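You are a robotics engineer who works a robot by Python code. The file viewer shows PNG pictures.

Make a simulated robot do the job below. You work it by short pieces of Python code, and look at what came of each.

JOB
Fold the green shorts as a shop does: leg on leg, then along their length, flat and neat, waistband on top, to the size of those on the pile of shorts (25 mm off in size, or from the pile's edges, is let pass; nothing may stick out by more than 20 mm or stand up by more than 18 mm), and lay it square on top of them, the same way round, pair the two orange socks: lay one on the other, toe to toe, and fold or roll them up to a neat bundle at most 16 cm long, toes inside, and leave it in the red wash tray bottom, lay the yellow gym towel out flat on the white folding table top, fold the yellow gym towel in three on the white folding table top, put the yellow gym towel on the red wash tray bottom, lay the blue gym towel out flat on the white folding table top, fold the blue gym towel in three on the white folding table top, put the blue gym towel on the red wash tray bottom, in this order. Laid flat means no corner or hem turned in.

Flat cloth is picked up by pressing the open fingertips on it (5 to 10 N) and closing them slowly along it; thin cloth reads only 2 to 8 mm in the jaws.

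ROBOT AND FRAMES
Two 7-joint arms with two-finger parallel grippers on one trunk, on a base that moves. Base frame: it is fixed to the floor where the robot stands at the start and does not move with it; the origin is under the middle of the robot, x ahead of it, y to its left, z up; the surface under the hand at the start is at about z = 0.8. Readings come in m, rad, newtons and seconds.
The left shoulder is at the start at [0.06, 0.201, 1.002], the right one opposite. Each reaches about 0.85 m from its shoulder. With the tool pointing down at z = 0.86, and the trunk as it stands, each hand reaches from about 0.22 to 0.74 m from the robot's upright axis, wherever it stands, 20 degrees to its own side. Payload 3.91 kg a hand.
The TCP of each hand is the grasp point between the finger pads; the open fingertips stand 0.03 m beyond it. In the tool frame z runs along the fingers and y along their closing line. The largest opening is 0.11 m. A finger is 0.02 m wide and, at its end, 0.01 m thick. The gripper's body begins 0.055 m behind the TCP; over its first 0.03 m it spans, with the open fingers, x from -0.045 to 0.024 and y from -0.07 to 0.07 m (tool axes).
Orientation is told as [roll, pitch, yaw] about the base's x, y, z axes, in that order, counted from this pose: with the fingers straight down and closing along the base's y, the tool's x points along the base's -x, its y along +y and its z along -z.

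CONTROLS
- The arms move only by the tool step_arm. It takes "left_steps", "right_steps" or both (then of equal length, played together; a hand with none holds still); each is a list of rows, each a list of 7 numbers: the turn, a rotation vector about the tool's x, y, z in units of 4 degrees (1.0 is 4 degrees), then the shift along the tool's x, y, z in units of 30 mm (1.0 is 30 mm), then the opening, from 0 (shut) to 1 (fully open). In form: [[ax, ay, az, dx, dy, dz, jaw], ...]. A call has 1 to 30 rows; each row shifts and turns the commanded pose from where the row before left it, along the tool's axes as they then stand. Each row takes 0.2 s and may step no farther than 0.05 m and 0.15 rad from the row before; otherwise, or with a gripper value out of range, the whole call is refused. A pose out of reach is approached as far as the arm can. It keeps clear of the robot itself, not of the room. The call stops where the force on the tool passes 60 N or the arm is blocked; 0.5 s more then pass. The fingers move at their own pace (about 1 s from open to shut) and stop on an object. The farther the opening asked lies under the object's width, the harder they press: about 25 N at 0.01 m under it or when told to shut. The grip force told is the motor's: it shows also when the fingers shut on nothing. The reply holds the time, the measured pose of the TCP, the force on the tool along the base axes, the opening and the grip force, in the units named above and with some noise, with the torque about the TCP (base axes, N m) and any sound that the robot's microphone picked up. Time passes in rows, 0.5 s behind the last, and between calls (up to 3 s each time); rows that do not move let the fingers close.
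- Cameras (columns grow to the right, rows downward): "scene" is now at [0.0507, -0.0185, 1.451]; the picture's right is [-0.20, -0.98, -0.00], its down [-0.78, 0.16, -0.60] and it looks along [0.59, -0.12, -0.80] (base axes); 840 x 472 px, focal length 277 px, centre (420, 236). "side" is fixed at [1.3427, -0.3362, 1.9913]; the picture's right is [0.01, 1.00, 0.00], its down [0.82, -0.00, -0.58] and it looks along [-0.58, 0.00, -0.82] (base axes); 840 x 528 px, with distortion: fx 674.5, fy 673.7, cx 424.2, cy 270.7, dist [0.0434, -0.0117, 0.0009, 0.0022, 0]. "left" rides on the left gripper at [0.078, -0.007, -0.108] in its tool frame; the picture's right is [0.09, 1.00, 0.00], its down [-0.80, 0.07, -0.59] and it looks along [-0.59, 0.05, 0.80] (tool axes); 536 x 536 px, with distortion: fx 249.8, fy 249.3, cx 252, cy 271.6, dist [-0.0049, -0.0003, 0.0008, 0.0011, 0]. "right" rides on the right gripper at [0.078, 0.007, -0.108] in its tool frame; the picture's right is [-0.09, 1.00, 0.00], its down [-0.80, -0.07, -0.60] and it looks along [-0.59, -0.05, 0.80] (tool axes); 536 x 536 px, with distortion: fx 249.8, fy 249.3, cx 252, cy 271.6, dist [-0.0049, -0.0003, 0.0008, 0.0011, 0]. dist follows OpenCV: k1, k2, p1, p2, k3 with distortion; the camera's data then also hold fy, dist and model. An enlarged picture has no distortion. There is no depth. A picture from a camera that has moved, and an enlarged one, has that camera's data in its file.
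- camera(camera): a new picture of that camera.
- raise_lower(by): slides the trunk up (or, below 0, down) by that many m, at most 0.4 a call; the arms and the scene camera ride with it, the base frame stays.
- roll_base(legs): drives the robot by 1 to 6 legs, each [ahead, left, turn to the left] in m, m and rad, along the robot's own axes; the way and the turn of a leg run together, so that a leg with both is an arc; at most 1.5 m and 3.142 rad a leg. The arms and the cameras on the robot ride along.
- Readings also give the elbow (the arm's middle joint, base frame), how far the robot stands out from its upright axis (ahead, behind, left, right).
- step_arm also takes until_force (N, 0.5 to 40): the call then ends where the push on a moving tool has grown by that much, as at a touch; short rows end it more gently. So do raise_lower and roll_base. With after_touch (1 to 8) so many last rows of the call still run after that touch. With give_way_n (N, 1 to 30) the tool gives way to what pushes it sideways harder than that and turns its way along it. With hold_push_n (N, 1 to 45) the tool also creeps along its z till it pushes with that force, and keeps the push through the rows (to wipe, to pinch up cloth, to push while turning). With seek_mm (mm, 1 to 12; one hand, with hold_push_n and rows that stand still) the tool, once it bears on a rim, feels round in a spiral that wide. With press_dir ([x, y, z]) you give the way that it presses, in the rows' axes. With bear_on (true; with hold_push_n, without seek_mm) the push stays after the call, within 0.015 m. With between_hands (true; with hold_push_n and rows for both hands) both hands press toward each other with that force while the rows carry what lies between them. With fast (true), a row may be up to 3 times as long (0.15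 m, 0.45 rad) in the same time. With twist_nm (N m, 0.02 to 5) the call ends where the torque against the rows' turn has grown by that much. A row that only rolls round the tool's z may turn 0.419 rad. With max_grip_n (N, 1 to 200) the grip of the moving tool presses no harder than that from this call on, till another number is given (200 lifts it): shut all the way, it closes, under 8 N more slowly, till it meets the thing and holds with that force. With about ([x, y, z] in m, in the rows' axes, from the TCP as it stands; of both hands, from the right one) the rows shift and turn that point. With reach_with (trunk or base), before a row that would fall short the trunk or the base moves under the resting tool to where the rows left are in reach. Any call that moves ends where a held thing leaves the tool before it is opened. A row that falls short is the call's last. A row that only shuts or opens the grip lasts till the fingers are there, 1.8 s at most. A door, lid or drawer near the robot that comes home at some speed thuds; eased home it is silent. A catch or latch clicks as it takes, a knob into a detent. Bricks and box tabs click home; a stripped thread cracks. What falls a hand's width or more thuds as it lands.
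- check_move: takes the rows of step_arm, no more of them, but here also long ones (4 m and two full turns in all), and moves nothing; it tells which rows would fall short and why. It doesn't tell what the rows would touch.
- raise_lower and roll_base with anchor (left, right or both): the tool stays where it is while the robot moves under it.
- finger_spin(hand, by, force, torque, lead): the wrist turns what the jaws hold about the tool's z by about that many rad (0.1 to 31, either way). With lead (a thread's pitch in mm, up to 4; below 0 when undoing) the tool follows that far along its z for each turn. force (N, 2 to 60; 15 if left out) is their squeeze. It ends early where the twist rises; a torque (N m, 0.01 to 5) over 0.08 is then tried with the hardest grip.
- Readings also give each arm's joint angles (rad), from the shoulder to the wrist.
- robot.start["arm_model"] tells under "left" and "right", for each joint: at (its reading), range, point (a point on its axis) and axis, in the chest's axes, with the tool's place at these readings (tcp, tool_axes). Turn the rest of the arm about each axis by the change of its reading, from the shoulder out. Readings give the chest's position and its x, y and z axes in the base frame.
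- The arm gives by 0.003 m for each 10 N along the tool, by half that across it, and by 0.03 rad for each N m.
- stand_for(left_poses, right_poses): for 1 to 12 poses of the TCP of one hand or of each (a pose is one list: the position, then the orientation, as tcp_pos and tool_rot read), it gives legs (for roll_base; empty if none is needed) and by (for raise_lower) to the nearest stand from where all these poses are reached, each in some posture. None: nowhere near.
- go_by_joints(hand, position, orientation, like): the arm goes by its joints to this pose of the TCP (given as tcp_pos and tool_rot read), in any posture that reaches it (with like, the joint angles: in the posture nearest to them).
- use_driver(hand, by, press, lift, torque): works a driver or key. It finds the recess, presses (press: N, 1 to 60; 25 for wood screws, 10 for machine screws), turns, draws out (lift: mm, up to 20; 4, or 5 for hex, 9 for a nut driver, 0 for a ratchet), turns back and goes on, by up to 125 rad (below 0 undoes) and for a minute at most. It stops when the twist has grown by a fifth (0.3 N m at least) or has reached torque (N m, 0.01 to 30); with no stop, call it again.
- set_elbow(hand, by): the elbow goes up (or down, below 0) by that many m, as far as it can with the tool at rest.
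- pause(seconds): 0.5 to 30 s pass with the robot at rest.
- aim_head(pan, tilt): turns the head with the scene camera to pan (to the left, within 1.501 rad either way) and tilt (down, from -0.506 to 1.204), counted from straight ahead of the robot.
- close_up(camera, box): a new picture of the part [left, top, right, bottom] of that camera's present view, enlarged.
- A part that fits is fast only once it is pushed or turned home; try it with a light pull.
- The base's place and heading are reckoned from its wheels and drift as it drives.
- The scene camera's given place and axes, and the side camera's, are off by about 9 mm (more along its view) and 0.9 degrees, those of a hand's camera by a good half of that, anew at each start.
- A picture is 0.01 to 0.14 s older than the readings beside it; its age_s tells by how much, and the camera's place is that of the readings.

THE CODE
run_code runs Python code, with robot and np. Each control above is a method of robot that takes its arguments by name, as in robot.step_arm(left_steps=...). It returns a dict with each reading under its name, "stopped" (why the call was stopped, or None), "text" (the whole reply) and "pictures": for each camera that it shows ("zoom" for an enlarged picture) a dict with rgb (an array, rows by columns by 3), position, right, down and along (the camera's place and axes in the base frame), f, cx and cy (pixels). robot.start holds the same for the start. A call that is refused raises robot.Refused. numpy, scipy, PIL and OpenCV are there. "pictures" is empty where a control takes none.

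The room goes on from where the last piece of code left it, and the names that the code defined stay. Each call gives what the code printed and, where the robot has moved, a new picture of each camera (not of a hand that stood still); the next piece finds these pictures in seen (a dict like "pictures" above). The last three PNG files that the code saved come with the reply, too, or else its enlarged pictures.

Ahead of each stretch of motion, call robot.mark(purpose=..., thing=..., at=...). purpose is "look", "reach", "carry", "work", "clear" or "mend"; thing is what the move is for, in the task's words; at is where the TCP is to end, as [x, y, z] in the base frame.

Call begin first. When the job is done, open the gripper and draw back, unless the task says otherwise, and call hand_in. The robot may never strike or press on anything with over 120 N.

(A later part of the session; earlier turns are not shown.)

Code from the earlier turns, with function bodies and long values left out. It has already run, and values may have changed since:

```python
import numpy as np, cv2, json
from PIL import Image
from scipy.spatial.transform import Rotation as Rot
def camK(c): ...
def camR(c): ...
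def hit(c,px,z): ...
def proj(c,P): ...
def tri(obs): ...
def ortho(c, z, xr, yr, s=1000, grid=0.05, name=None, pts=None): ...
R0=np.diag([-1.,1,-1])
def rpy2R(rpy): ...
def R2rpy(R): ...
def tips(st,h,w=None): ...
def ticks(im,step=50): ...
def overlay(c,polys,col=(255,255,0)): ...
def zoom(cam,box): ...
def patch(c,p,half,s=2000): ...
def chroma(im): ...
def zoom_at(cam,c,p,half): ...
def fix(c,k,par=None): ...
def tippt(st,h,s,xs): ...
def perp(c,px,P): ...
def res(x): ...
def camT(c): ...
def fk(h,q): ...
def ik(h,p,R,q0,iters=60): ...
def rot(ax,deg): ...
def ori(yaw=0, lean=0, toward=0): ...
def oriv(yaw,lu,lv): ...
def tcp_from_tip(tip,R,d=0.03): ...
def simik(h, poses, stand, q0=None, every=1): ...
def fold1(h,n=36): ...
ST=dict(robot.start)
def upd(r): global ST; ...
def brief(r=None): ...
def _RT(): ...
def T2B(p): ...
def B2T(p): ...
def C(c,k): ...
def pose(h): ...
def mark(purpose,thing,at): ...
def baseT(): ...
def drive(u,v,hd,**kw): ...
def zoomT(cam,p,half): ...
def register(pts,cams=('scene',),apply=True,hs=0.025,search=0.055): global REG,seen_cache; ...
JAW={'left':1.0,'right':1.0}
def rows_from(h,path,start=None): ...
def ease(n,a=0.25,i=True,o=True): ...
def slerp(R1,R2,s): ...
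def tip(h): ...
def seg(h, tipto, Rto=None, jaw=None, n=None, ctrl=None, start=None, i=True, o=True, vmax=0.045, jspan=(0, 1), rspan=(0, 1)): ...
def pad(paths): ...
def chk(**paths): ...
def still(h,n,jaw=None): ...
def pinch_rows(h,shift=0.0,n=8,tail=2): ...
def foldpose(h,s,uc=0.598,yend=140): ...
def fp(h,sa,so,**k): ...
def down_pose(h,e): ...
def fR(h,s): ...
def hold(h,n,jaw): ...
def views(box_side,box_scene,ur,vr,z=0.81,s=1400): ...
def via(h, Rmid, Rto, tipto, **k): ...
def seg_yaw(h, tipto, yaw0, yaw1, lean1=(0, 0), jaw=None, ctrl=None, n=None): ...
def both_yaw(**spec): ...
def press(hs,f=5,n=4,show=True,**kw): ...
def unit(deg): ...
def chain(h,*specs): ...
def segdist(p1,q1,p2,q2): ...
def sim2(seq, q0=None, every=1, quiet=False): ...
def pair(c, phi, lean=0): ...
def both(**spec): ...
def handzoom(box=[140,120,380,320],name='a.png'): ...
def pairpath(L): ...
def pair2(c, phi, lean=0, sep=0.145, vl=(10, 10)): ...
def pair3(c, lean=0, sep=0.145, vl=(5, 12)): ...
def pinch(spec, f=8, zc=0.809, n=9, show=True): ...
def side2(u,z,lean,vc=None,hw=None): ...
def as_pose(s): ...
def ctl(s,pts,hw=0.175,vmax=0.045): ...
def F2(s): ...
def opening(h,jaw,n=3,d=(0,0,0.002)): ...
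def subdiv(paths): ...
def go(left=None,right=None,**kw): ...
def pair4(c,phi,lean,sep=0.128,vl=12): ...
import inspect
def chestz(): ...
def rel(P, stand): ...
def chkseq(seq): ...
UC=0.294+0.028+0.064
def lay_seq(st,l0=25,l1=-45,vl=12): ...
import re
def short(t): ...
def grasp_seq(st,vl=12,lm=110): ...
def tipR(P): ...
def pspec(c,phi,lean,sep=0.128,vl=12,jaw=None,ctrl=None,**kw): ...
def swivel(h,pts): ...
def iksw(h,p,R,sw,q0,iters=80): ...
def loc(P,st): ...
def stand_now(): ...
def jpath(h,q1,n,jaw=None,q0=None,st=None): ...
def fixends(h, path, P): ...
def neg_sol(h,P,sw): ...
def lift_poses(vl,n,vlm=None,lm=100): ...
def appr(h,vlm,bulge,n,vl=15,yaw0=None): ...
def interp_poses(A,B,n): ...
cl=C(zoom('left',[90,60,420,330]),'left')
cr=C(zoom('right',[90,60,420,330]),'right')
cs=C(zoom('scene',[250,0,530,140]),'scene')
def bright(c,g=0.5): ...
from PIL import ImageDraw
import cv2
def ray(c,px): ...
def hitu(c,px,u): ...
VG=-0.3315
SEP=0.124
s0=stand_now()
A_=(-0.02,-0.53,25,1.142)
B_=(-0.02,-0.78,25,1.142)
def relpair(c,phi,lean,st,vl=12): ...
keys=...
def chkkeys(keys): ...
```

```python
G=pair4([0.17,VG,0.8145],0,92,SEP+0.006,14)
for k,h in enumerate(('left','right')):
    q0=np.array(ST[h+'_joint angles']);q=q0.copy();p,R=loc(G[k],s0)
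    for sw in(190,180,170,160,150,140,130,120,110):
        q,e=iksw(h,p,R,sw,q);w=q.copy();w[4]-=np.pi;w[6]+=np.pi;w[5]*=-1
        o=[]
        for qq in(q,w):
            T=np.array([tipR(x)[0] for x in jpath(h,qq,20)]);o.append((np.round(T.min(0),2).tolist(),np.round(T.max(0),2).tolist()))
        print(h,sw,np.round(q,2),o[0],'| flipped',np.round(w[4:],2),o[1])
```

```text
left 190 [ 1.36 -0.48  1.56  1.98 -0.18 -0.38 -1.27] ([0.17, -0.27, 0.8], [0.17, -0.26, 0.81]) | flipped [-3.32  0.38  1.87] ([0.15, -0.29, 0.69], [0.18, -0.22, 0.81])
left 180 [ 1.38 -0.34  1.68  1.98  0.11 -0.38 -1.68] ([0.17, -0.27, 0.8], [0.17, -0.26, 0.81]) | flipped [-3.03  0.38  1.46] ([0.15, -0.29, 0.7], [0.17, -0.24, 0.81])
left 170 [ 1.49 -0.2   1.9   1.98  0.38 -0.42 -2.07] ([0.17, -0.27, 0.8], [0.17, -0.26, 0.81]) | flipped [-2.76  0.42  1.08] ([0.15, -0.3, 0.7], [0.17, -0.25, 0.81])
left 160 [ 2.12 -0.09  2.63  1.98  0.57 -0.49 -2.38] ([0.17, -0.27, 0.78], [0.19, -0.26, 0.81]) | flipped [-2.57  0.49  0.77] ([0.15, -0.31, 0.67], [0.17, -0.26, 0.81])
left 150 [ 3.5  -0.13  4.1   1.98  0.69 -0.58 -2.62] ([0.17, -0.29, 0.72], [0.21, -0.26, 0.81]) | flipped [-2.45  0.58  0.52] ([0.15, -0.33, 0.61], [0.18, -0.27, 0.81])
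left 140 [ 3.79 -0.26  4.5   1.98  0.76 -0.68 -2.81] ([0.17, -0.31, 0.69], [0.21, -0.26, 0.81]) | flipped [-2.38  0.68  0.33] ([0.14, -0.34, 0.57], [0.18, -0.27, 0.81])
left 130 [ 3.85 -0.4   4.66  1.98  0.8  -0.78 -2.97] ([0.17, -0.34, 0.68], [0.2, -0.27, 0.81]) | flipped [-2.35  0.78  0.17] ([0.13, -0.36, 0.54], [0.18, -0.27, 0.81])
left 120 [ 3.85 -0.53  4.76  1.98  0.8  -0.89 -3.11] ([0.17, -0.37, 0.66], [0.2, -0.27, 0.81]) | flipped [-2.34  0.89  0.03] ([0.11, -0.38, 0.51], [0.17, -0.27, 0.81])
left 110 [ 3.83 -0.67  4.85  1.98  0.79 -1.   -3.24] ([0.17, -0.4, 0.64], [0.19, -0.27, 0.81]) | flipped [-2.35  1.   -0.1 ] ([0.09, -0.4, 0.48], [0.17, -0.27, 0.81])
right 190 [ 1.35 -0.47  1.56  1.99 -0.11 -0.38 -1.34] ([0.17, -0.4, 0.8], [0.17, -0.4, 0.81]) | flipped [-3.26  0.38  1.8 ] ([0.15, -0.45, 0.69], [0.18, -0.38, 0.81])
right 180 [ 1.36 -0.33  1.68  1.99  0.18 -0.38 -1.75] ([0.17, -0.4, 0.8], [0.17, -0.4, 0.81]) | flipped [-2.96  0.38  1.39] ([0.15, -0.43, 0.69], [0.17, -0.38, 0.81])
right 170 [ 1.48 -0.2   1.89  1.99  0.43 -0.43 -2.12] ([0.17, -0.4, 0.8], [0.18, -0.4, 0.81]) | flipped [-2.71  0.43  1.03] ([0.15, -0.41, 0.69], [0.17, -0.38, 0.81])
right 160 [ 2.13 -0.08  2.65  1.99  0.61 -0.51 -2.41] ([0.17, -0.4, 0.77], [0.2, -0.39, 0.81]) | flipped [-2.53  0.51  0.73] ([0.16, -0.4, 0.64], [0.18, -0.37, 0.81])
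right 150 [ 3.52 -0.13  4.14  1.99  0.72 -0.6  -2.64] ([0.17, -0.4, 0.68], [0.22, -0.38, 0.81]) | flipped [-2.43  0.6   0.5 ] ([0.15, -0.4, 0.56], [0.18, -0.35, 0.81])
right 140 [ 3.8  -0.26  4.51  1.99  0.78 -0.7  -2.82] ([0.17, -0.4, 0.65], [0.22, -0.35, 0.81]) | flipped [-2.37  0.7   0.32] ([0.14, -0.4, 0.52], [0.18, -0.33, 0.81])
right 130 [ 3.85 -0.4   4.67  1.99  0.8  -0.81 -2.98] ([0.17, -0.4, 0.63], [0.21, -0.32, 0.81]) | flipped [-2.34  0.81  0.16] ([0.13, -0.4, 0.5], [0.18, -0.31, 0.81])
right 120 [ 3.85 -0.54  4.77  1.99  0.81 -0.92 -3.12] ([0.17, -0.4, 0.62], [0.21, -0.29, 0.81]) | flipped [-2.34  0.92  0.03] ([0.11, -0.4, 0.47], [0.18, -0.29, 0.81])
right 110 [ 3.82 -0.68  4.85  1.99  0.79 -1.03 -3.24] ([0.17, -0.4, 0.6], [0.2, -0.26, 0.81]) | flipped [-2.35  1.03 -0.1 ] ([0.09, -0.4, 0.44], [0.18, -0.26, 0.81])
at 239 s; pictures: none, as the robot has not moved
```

```python
def short2(t): return ' | '.join(a[0]+' '+b+' '+c for a,b,c in re.findall(r'(\w+) hand would fall short: row ([\d, ]+)\(row \d+: ([^;]*; short by [\d.]+ m)',t)) or t
for v1,v2 in((25,25),(35,25),(35,35),(42,30),(20,35)):
  for zr in(0.85,0.70):
    keys=[([pose('left'),pose('right')],0),(relpair([0.252,VG,0.815],0,95,s0,v1),3),(relpair([0.272,VG,0.82],0,85,s0,v1),2),(relpair([0.27,VG,zr],0,45,s0,v2),7),
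      (relpair([0.45,-0.30,1.29],55,25,A_,18),4),(relpair([UC,-0.30,1.27],90,20,A_),5),(relpair([UC,-0.47,1.13],90,25,A_),2),(relpair([UC,-0.85,1.145],90,15,B_),2),(relpair([UC,-0.83,1.08],90,0,B_),1),(relpair([UC,-0.58,0.85],90,-40,B_),4)]
    print(v1,v2,zr,short2(chkkeys(keys)))
```

```text
25 25 0.85 l 18, 19, 20, 21, 22, 23, 24, 25, 26, 27, 28, 30  the arm would meet the other arm; short by 0.015 m | r 13, 28, 29, 30  joint 1 at its end (1 is at the shoulder); short by 0.028 m
25 25 0.7 l 19, 20, 21, 22, 25, 26, 30  the arm would meet the robot's body; short by 0.016 m | r 22, 29, 30  the arm would meet the other arm; short by 0.097 m
35 25 0.85 l 12, 19, 20, 21, 22, 25, 26, 30  joint 1 at its end (1 is at the shoulder); short by 0.003 m | r 13, 22, 29, 30  joint 1 at its end (1 is at the shoulder); short by 0.029 m
35 25 0.7 l 19, 25, 26, 30  the arm would meet the robot's body; short by 0.009 m | r 19, 29, 30  the arm would meet the other arm; short by 0.007 m
35 35 0.85 l 12, 25, 26, 30  joint 1 at its end (1 is at the shoulder); short by 0.009 m | r 12, 13, 14, 15, 29, 30  joint 1 at its end (1 is at the shoulder); short by 0.008 m
35 35 0.7 l 19, 25, 26, 30  the arm would meet the other arm; short by 0.009 m | r 19, 29, 30  the arm would meet the other arm; short by 0.007 m
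42 30 0.85 l 12, 18, 19, 20, 21, 22, 23, 24, 25, 26, 27, 28, 30  joint 1 at its end (1 is at the shoulder); short by 0.006 m | r 12, 13, 14, 28, 29, 30  joint 1 at its end (1 is at the shoulder); short by 0.005 m
42 30 0.7 l 18, 19, 20, 21, 25, 26, 30  the arm would meet the other arm; short by 0.006 m | r 20, 21, 29, 30  the arm would meet the other arm; short by 0.008 m
20 35 0.85 l 12, 19, 20, 21, 22, 25, 26, 30  joint 1 at its end (1 is at the shoulder); short by 0.006 m | r 12, 13, 14, 15, 22, 29, 30  joint 1 at its end (1 is at the shoulder); short by 0.006 m
20 35 0.7 l 25, 26, 30  joint 2, 7 at its end (1 is at the shoulder); short by 0.065 m | r 29, 30  joint 1, 2 at its end (1 is at the shoulder); short by 0.044 m
at 239 s; pictures: scene, side
```

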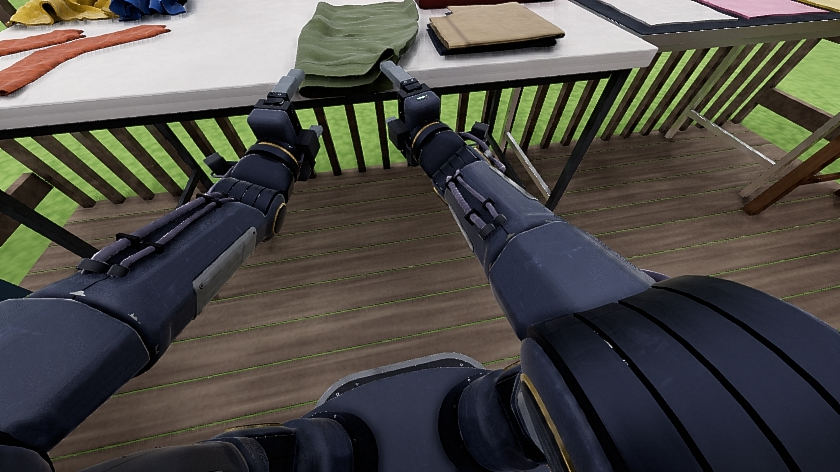

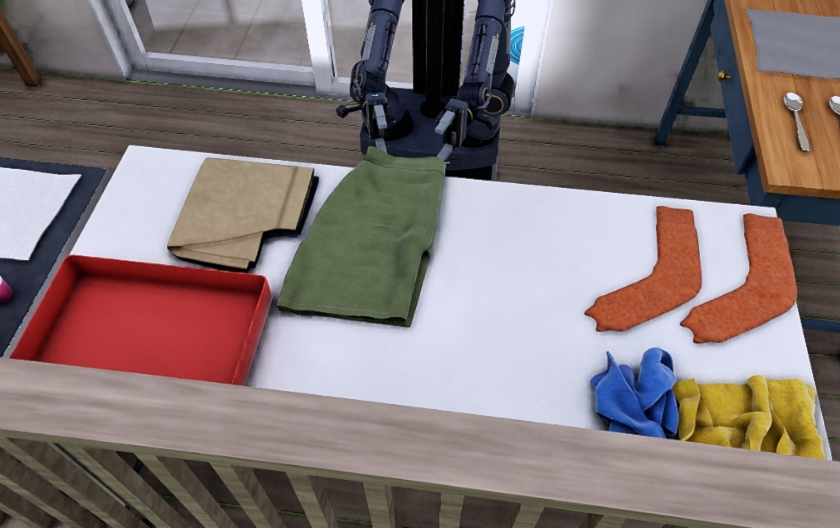

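```python
for u,z,lean,V,sep in((0.17,0.8145,90,14,0.14),(0.17,0.78,85,14,0.16),(0.15,0.76,75,14,0.18)):
  G=pair4([u,VG,z],0,lean,sep,V)
  for k,h in enumerate(('left','right')):
    p,R=loc(G[k],s0)
    for sw in(135,120,105):
        q,e=iksw(h,p,R,sw,np.array([0.65,0.75,1.6,1.98,-2.35,1.05,-0.2]))
        T=np.array([tipR(x)[0] for x in jpath(h,q,20)])
        print(u,z,lean,h,sw,np.round(q,2),np.round(T.min(0),3).tolist(),np.round(T.max(0),3).tolist())
```

```text
0.17 0.8145 90 left 135 [ 0.74  0.31  1.49  1.97 -2.28  0.7   0.19] [0.13, -0.3, 0.745] [0.17, -0.261, 0.814]
0.17 0.8145 90 left 120 [ 0.74  0.52  1.65  1.97 -2.26  0.87 -0.02] [0.123, -0.306, 0.742] [0.17, -0.262, 0.814]
0.17 0.8145 90 left 105 [ 0.69  0.73  1.77  1.97 -2.29  1.04 -0.2 ] [0.114, -0.313, 0.742] [0.17, -0.262, 0.814]
0.17 0.8145 90 right 135 [ 0.74  0.32  1.5   1.97 -2.27  0.72  0.19] [0.135, -0.402, 0.743] [0.17, -0.376, 0.815]
0.17 0.8145 90 right 120 [ 0.74  0.52  1.66  1.97 -2.26  0.9  -0.02] [0.13, -0.401, 0.738] [0.17, -0.37, 0.814]
0.17 0.8145 90 right 105 [ 0.69  0.73  1.77  1.97 -2.3   1.07 -0.19] [0.123, -0.401, 0.737] [0.17, -0.363, 0.814]
0.17 0.78 85 left 135 [ 0.8   0.31  1.5   2.01 -2.22  0.66  0.18] [0.13, -0.295, 0.73] [0.17, -0.251, 0.795]
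0.17 0.78 85 left 120 [ 0.79  0.53  1.65  2.01 -2.2   0.85 -0.02] [0.123, -0.3, 0.727] [0.17, -0.252, 0.795]
0.17 0.78 85 left 105 [ 0.75  0.74  1.77  2.01 -2.23  1.03 -0.19] [0.115, -0.306, 0.727] [0.17, -0.252, 0.795]
0.17 0.78 85 right 135 [ 0.8   0.32  1.51  2.01 -2.21  0.69  0.17] [0.135, -0.412, 0.729] [0.17, -0.381, 0.795]
0.17 0.78 85 right 120 [ 0.79  0.53  1.66  2.01 -2.2   0.87 -0.02] [0.13, -0.411, 0.724] [0.17, -0.377, 0.795]
0.17 0.78 85 right 105 [ 0.74  0.74  1.77  2.01 -2.23  1.06 -0.19] [0.123, -0.411, 0.722] [0.17, -0.37, 0.794]
0.15 0.76 75 left 135 [ 1.    0.28  1.71  2.   -1.82  0.63 -0.11] [0.127, -0.298, 0.728] [0.17, -0.242, 0.795]
0.15 0.76 75 left 120 [ 0.91  0.49  1.78  2.   -1.88  0.85 -0.2 ] [0.117, -0.303, 0.726] [0.17, -0.241, 0.795]
0.15 0.76 75 left 105 [ 0.81  0.69  1.86  2.   -1.95  1.06 -0.3 ] [0.108, -0.31, 0.725] [0.17, -0.241, 0.795]
0.15 0.76 75 right 135 [ 1.01  0.29  1.73  2.01 -1.83  0.66 -0.09] [0.132, -0.421, 0.724] [0.17, -0.377, 0.795]
0.15 0.76 75 right 120 [ 0.91  0.49  1.79  2.01 -1.89  0.88 -0.19] [0.125, -0.422, 0.721] [0.17, -0.373, 0.795]
0.15 0.76 75 right 105 [ 0.81  0.7   1.86  2.01 -1.96  1.09 -0.28] [0.116, -0.422, 0.72] [0.17, -0.367, 0.794]
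at 239 s; pictures: none, as the robot has not moved
```

```python
def byjoints(h,P,q):
    rpy=Rot.from_matrix(_RT()@P[1]@R0.T).as_euler('xyz')
    return upd(robot.go_by_joints(hand=h,position=[float(x) for x in T2B(P[0])],orientation=[float(x) for x in rpy],like=[float(x) for x in q]))
mark('reach','green shorts',[0.14,VG,0.78])
G=pair4([0.17,VG,0.775],0,85,0.16,14)
for k,h in((1,'right'),(0,'left')):
    q,e=iksw(h,*loc(G[k],s0),112,np.array([0.65,0.75,1.6,1.98,-2.35,1.05,-0.2]))
    try:
        r=byjoints(h,G[k],q);print(r['text'][:300]);brief(r)
        if r['stopped']:break
    except robot.Refused as e: print('refused',e);break
```

```text
clock: 241.7
left_tcp_pos: [0.1064, -0.2737, 0.7965]
left_tool_rot: [1.653, 0.024, -2.016]
left_wrist_force: [0.9, -0.2, 0.7]
left_torque: [0.06, 0.08, -0.02]
left_gripper_width: 0.0875
left_gripper_force: 0.0
left_joint angles: [1.464, -0.443, 1.627, 2.047, -0.291, -0.565, -1.236]
left_elbow: [-0.3
left tipT [ 0.1701 -0.2655  0.799 ] z [ 0.95 -0.3   0.08] w 0.0875 F [0.9, -0.2, 0.7] q [ 1.46 -0.44  1.63  2.05 -0.29 -0.56 -1.24]
right tipT [ 0.1703 -0.4119  0.7748] z [ 0.97  0.25 -0.08] w 0.0882 F [0.0, -0.1, -0.1] q [ 0.77  0.62  1.68  2.03 -2.24  0.95 -0.06]
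base [-0.4172, -0.2827, -0.128] chest z 0.5777 t 241.7
clock: 244.8
left_tcp_pos: [0.1069, -0.2619, 0.7777]
left_tool_rot: [1.485, -0.023, -1.948]
left_wrist_force: [0.6, -0.1, 0.8]
left_torque: [0.06, 0.1, -0.02]
left_gripper_width: 0.0875
left_gripper_force: 0.1
left_joint angles: [0.785, 0.613, 1.688, 2.026, -2.236, 0.925, -0.063]
left_elbow: [-0.168
left tipT [ 0.1695 -0.2518  0.7751] z [ 0.97 -0.24 -0.09] w 0.0875 F [0.6, -0.1, 0.8] q [ 0.78  0.61  1.69  2.03 -2.24  0.92 -0.06]
right tipT [ 0.1701 -0.4114  0.775 ] z [ 0.97  0.24 -0.08] w 0.0882 F [0.8, 0.1, -0.2] q [ 0.77  0.62  1.68  2.03 -2.24  0.95 -0.06]
base [-0.4172, -0.2827, -0.128] chest z 0.5779 t 244.8
at 245 s; pictures: scene, right, left, side
```

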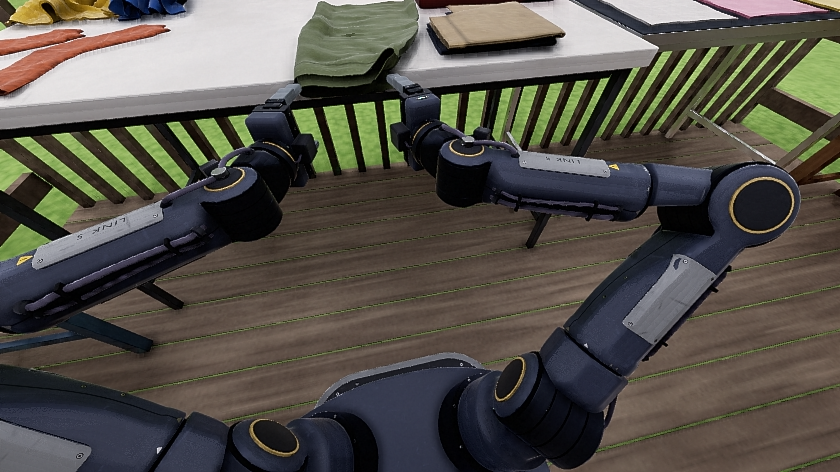

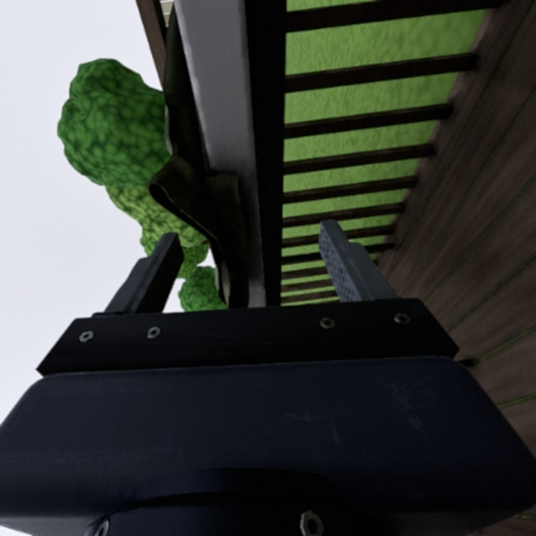

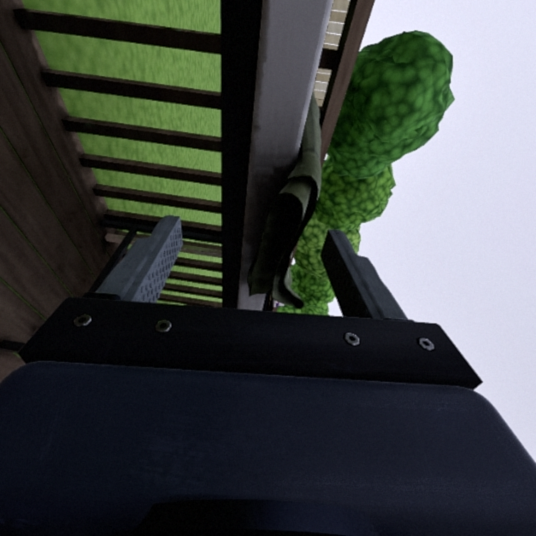

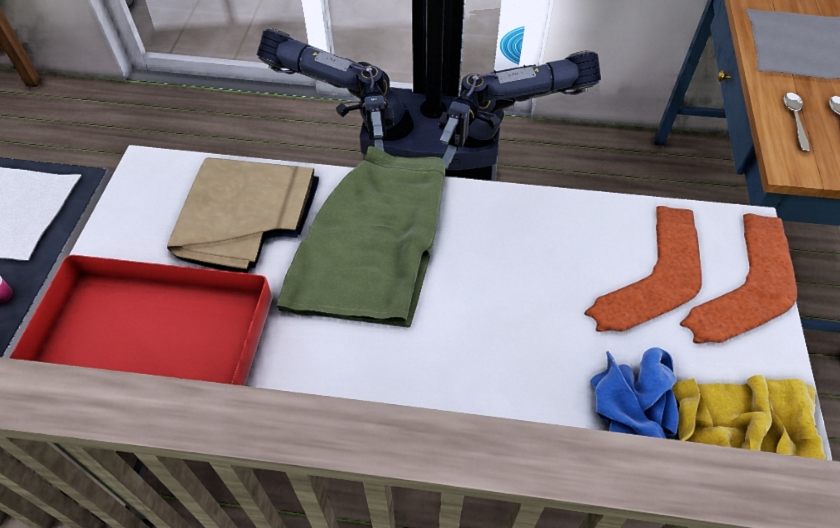

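```python
s0=stand_now()
keys=[([pose('left'),pose('right')],0),(relpair([0.252,VG,0.815],0,95,s0),2),(relpair([0.272,VG,0.82],0,85,s0),2),(relpair([0.29,VG,0.85],0,55,s0),4),
      (relpair([0.48,-0.30,1.35],55,30,A_),5),(relpair([UC,-0.30,1.27],90,20,A_),5),(relpair([UC,-0.47,1.13],90,25,A_),3),(relpair([UC,-0.85,1.145],90,15,B_),3),(relpair([UC,-0.83,1.08],90,0,B_),2),(relpair([UC,-0.58,0.85],90,-40,B_),4)]
print(chkkeys(keys))
cl2=C(zoom('left',[190,140,370,320]),'left');cr2=C(zoom('right',[120,130,300,310]),'right')
Image.fromarray(bright(cl2,0.45)).resize((1072,1072),Image.LANCZOS).save('a.png');Image.fromarray(bright(cr2,0.45)).resize((1072,1072),Image.LANCZOS).save('b.png')
cs2=C(zoom('scene',[280,40,420,119]),'scene');Image.fromarray(bright(cs2,0.7)).save('c.png')
```

```text
every row is in reach
at 245 s; pictures: scene, side, a.png, b.png, c.png
```

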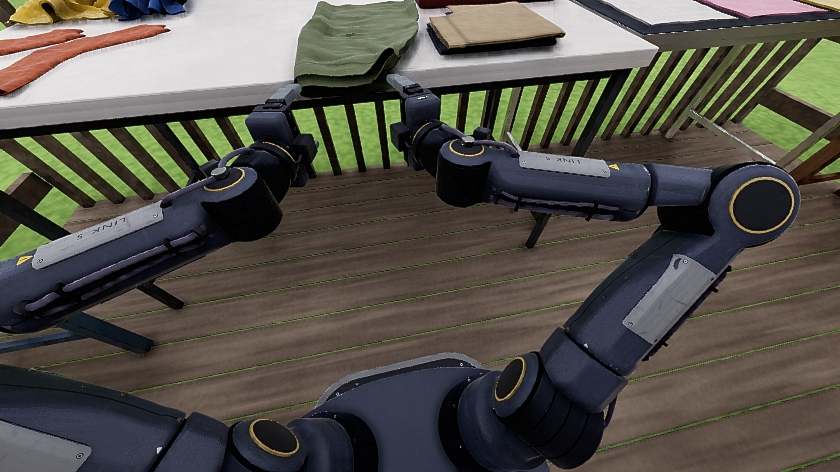

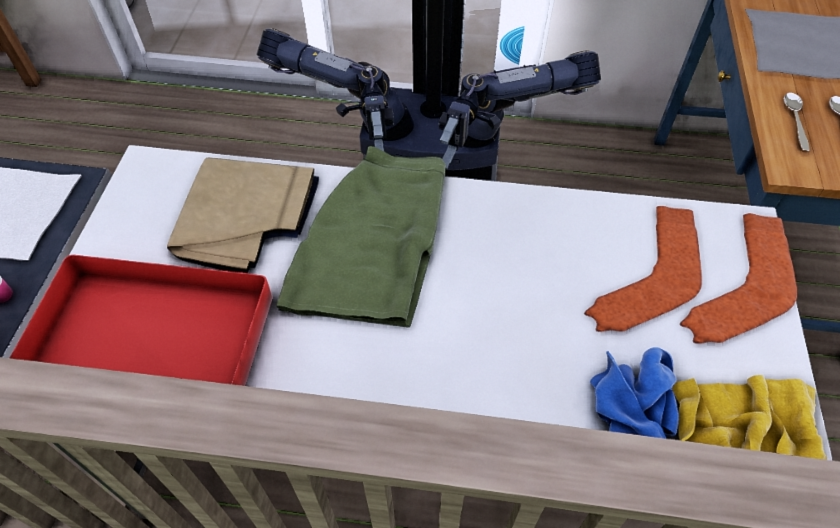

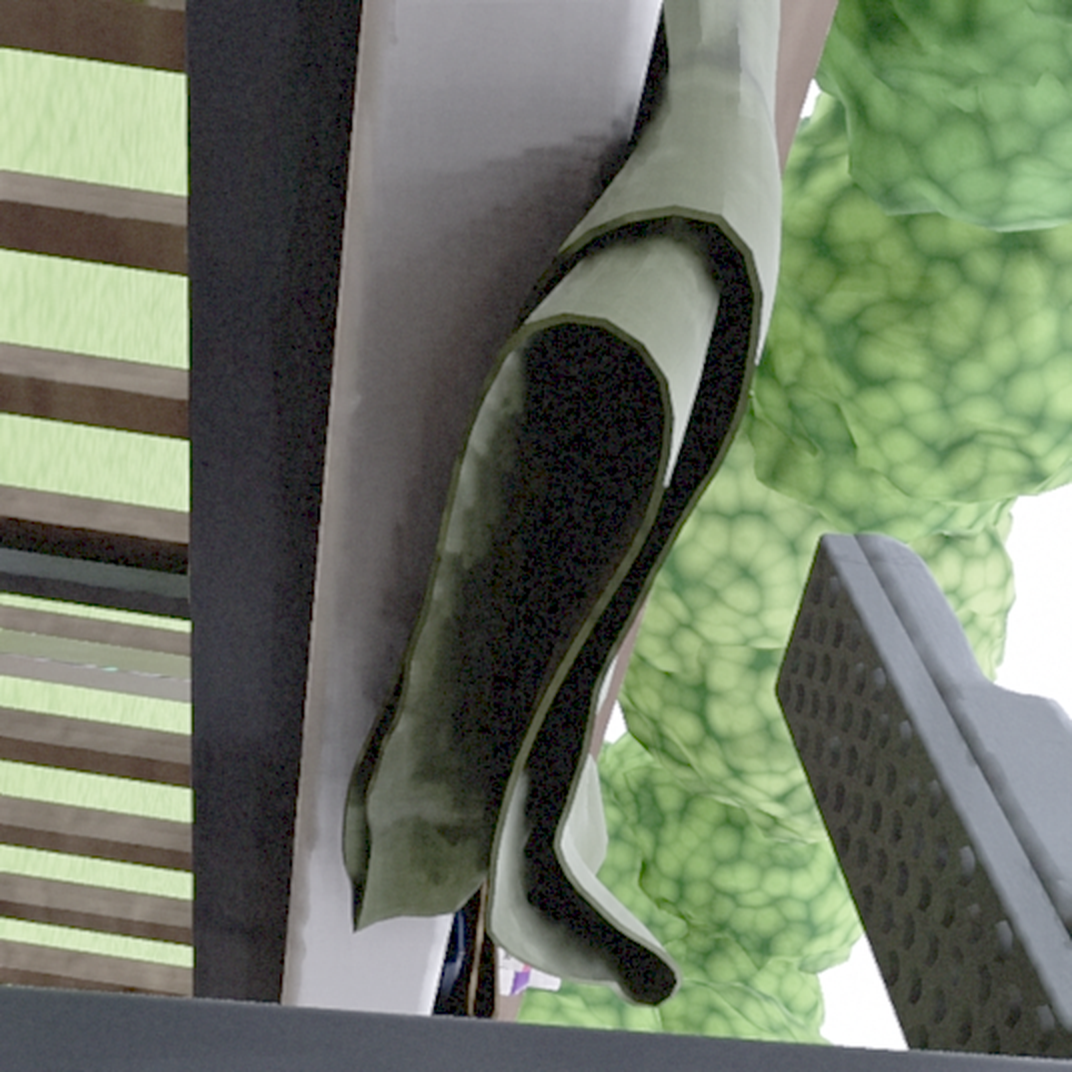

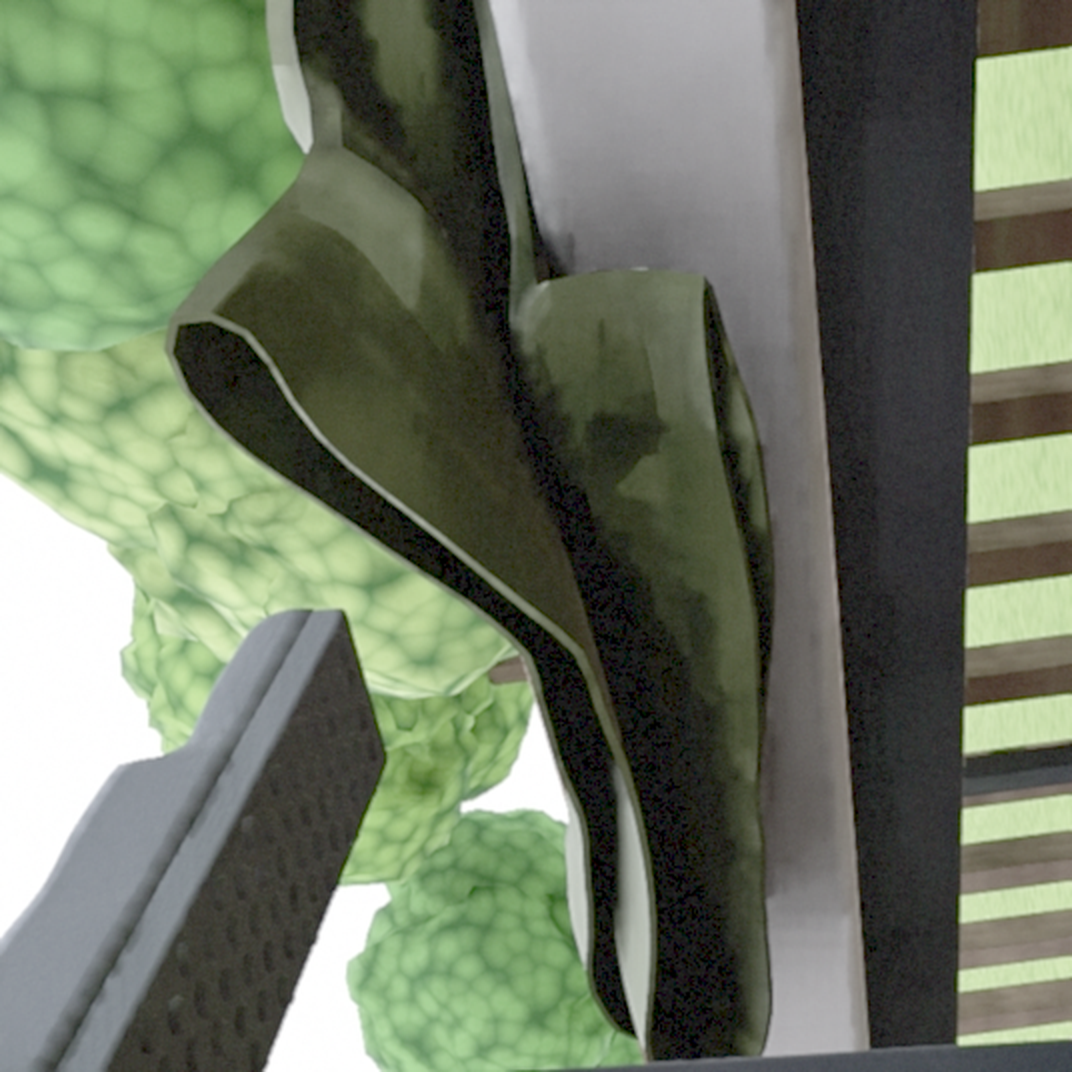

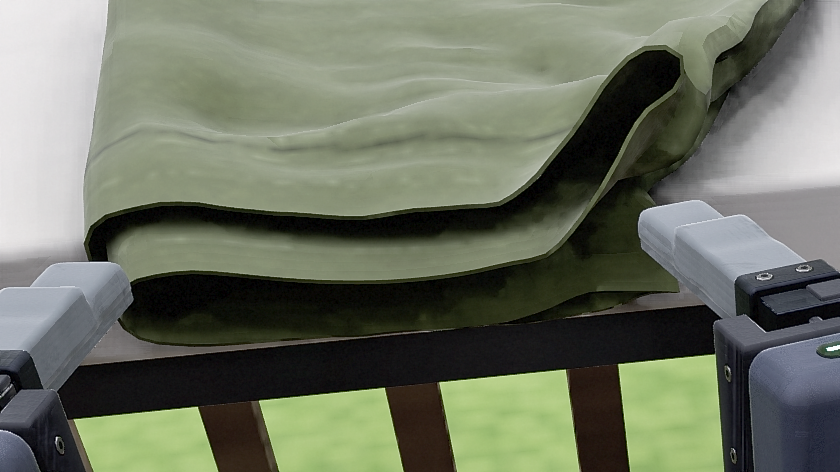

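```python
print(tri([(cl2,(172,420)),(cr2,(386,270))]),tri([(cl2,(178,464)),(cr2,(353,139))]))
def lowc(u,z,w,L): return [u+w/2*np.cos(np.radians(L)),VG,z+w/2*np.sin(np.radians(L))]
mark('reach','green shorts',[0.22,VG,0.815])
c=lowc(0.243,0.767,0.104,98)
P=both(**pspec(c,0,98,SEP+0.008,vl=12,jaw=0.945,ctrl=[[0.175,VG,c[2]+0.005],[0.19,VG,c[2]]],jspan=(0,0.4),rspan=(0,0.7),vmax=0.02))
chk(**P)
r=go(**P)
if not r['stopped']:
    rows={h+'_steps':rows_from(h,[(pose(h)[0]+[0.002*(i+1),0,0],pose(h)[1],JAW[h]) for i in range(8)]) for h in('left','right')}
    r=upd(robot.step_arm(until_force=2.0,**rows));brief(r)
    for h in('left','right'):
        p,R=pose(h);print(h,'lower pad tip',p+R[:,2]*0.03-np.sign(R[2,1])*R[:,1]*ST[h+'_gripper_width']/2)
cl2=C(zoom('left',[110,120,370,380]),'left');cr2=C(zoom('right',[130,120,390,380]),'right')
Image.fromarray(bright(cl2,0.45)).resize((800,800),Image.LANCZOS).save('a.png');Image.fromarray(bright(cr2,0.45)).resize((800,800),Image.LANCZOS).save('b.png')
cs2=C(zoom('scene',[270,30,430,120]),'scene');Image.fromarray(bright(cs2,0.7)).save('c.png')
```

```text
(array([ 0.2301, -0.3767,  0.7729]), [0.0012, 0.0012]) (array([ 0.2372, -0.4168,  0.7778]), [0.0012, 0.0012])
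7 rows: every row is in reach
left tipT [ 0.2369 -0.2655  0.8185] z [ 0.97 -0.21  0.13] w 0.1037 F [0.7, 0.0, 1.2] q [ 0.56  0.75  1.47  1.83 -2.62  0.92 -0.  ]
right tipT [ 0.2358 -0.3976  0.8184] z [0.97 0.21 0.13] w 0.1044 F [0.4, 0.2, 0.1] q [ 0.54  0.75  1.47  1.83 -2.62  0.95 -0.01]
base [-0.4172, -0.2827, -0.128] chest z 0.5786 t 246.6
  left miss mm [1.2 0.1 0.1] deg 0.3
  right miss mm [ 0.  0. -0.] deg 0.3
STOPPED stopped in row 8 (right hand): the force on the tool changed by as much as was asked; the commanded pose now lies on the row's line, as far along as the tool got
left tipT [ 0.2497 -0.2656  0.8182] z [ 0.97 -0.21  0.13] w 0.1037 F [0.7, 0.1, 0.6] q [ 0.54  0.78  1.46  1.79 -2.63  0.9  -0.03]
right tipT [ 0.2493 -0.3976  0.8177] z [0.97 0.21 0.13] w 0.1044 F [0.8, 0.1, -0.1] q [ 0.52  0.77  1.44  1.79 -2.63  0.93 -0.02]
base [-0.4172, -0.2827, -0.128] chest z 0.5781 t 248.9
left lower pad tip [ 0.2567 -0.2656  0.7668]
right lower pad tip [ 0.2563 -0.3978  0.7659]
at 249 s; pictures: scene, right, left, side, a.png, b.png, c.png
```

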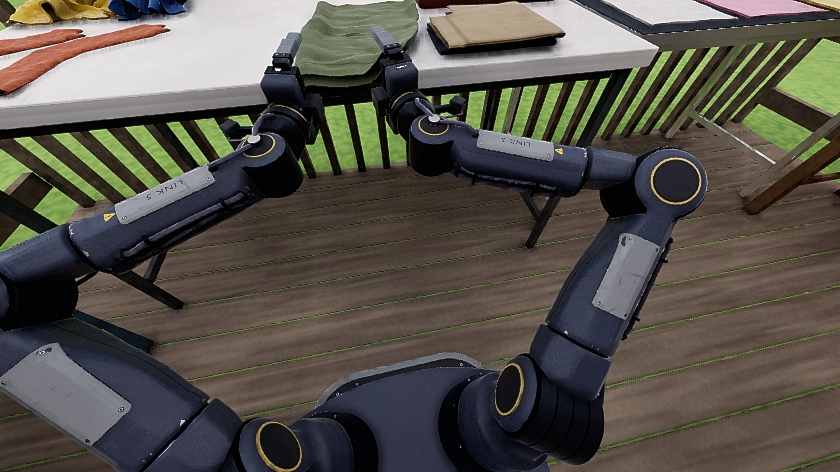

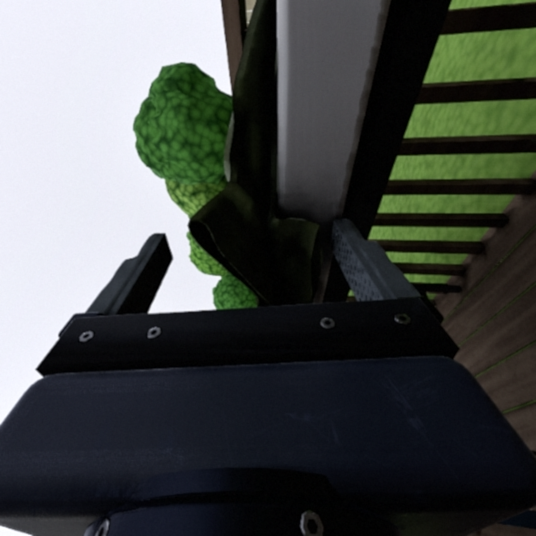

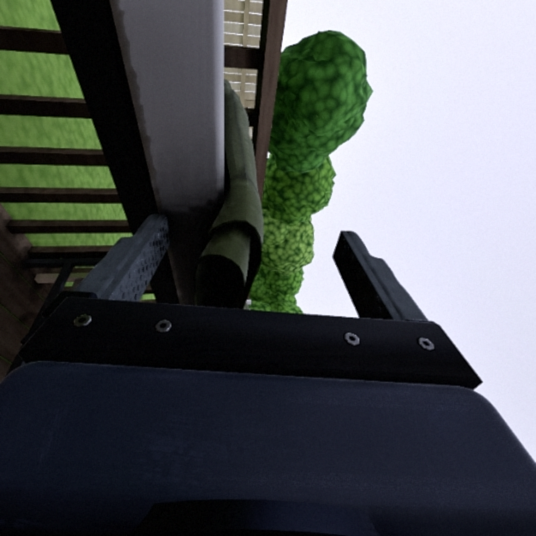

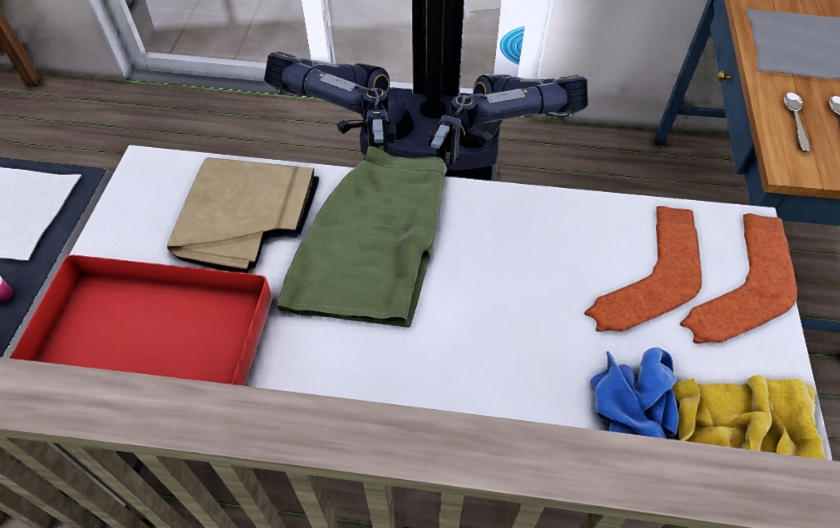

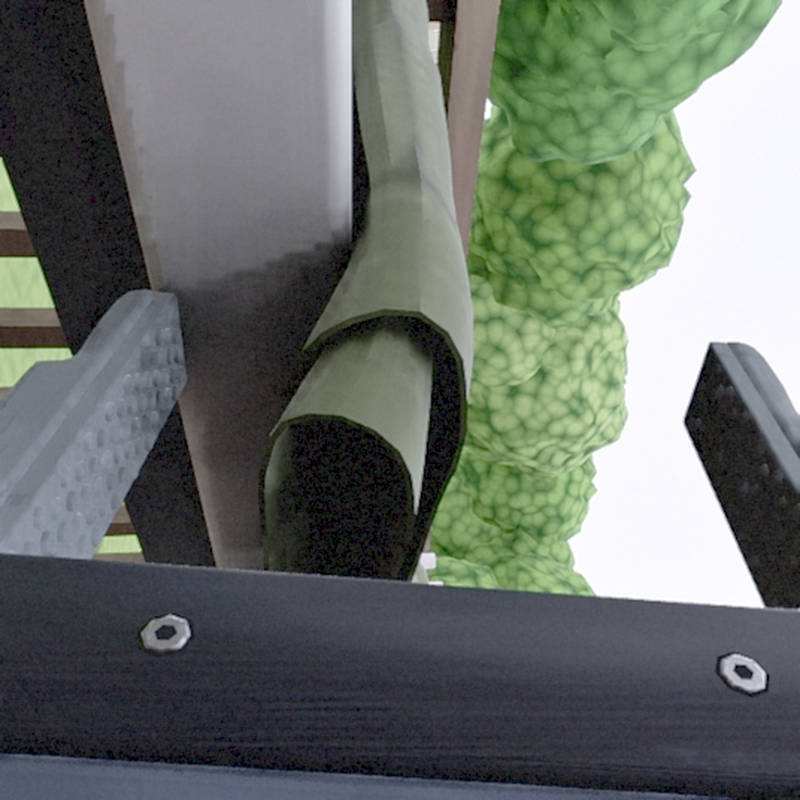

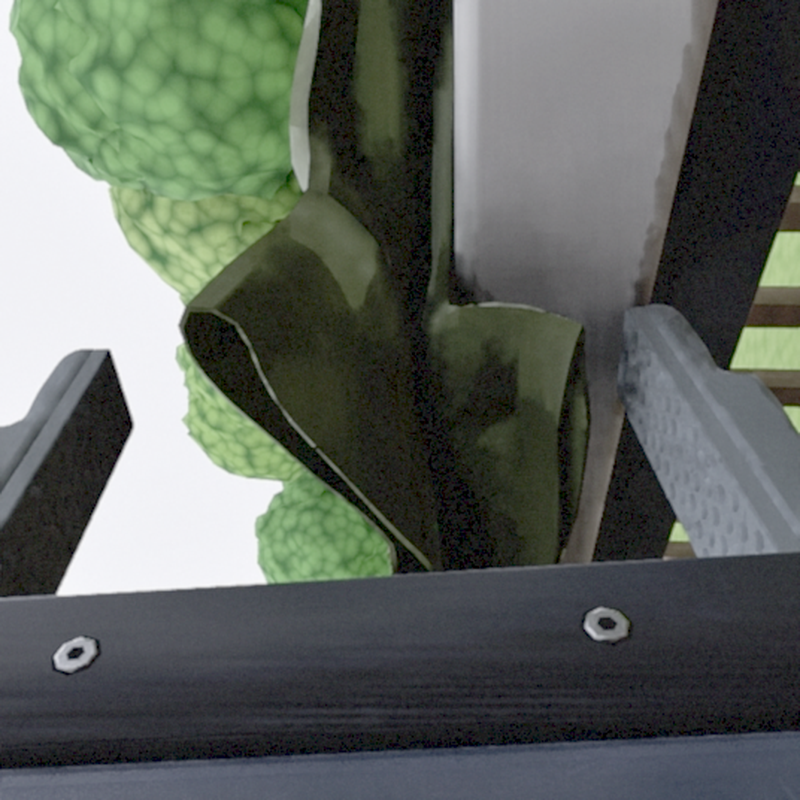

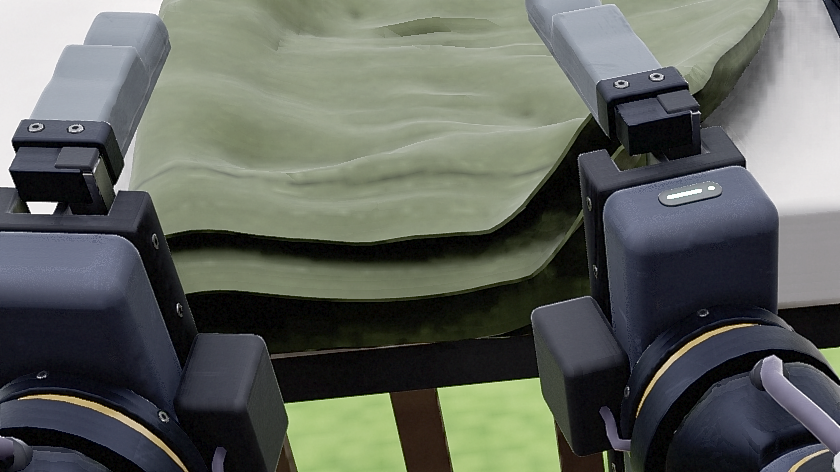

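```python
VG=-0.332
def lowpath(keys,ns):
    # keys: (u,z,w,lean,sep) of the lower pad's tip
    L=[];J=[]
    for a,b,n in zip(keys[:-1],keys[1:],ns):
        for s in np.linspace(0,1,n+1)[1:]:
            u,z,w,l,sp=np.array(a)*(1-s)+np.array(b)*s
            L.append(pair4(lowc(u,z,w,l),0,l,sp,12));J.append(w/0.11)
    return {h:[(*x[k],j) for x,j in zip(L,J)] for k,h in enumerate(('left','right'))}
P=lowpath([(0.2565,0.766,0.104,98,0.132),(0.2535,0.771,0.100,98,0.128),(0.2525,0.800,0.072,97,0.124),(0.2535,0.818,0.056,90,0.124),(0.266,0.818,0.056,86,0.123)],[1,5,3,3])
r=go(**P)
cl2=C(zoom('left',[110,120,370,380]),'left');cr2=C(zoom('right',[130,120,390,380]),'right')
Image.fromarray(bright(cl2,0.45)).resize((800,800),Image.LANCZOS).save('a.png');Image.fromarray(bright(cr2,0.45)).resize((800,800),Image.LANCZOS).save('b.png')
cs2=C(zoom('scene',[270,20,430,110]),'scene');Image.fromarray(bright(cs2,0.7)).save('c.png')
```

```text
left tipT [ 0.2679 -0.2707  0.8462] z [ 0.98 -0.21 -0.06] w 0.0558 F [0.6, -0.2, 0.3] q [ 0.41  0.67  1.4   1.56 -2.14  0.84 -0.33]
right tipT [ 0.2682 -0.3931  0.8463] z [ 0.98  0.21 -0.06] w 0.0565 F [0.3, -0.2, -0.3] q [ 0.4   0.67  1.4   1.56 -2.14  0.85 -0.31]
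base [-0.4172, -0.2827, -0.128] chest z 0.5781 t 251.7
  left miss mm [-0.1 -0.2  0.1] deg 0.2
  right miss mm [0.3 0.3 0.2] deg 0.3
at 252 s; pictures: scene, right, left, side, a.png, b.png, c.png
```

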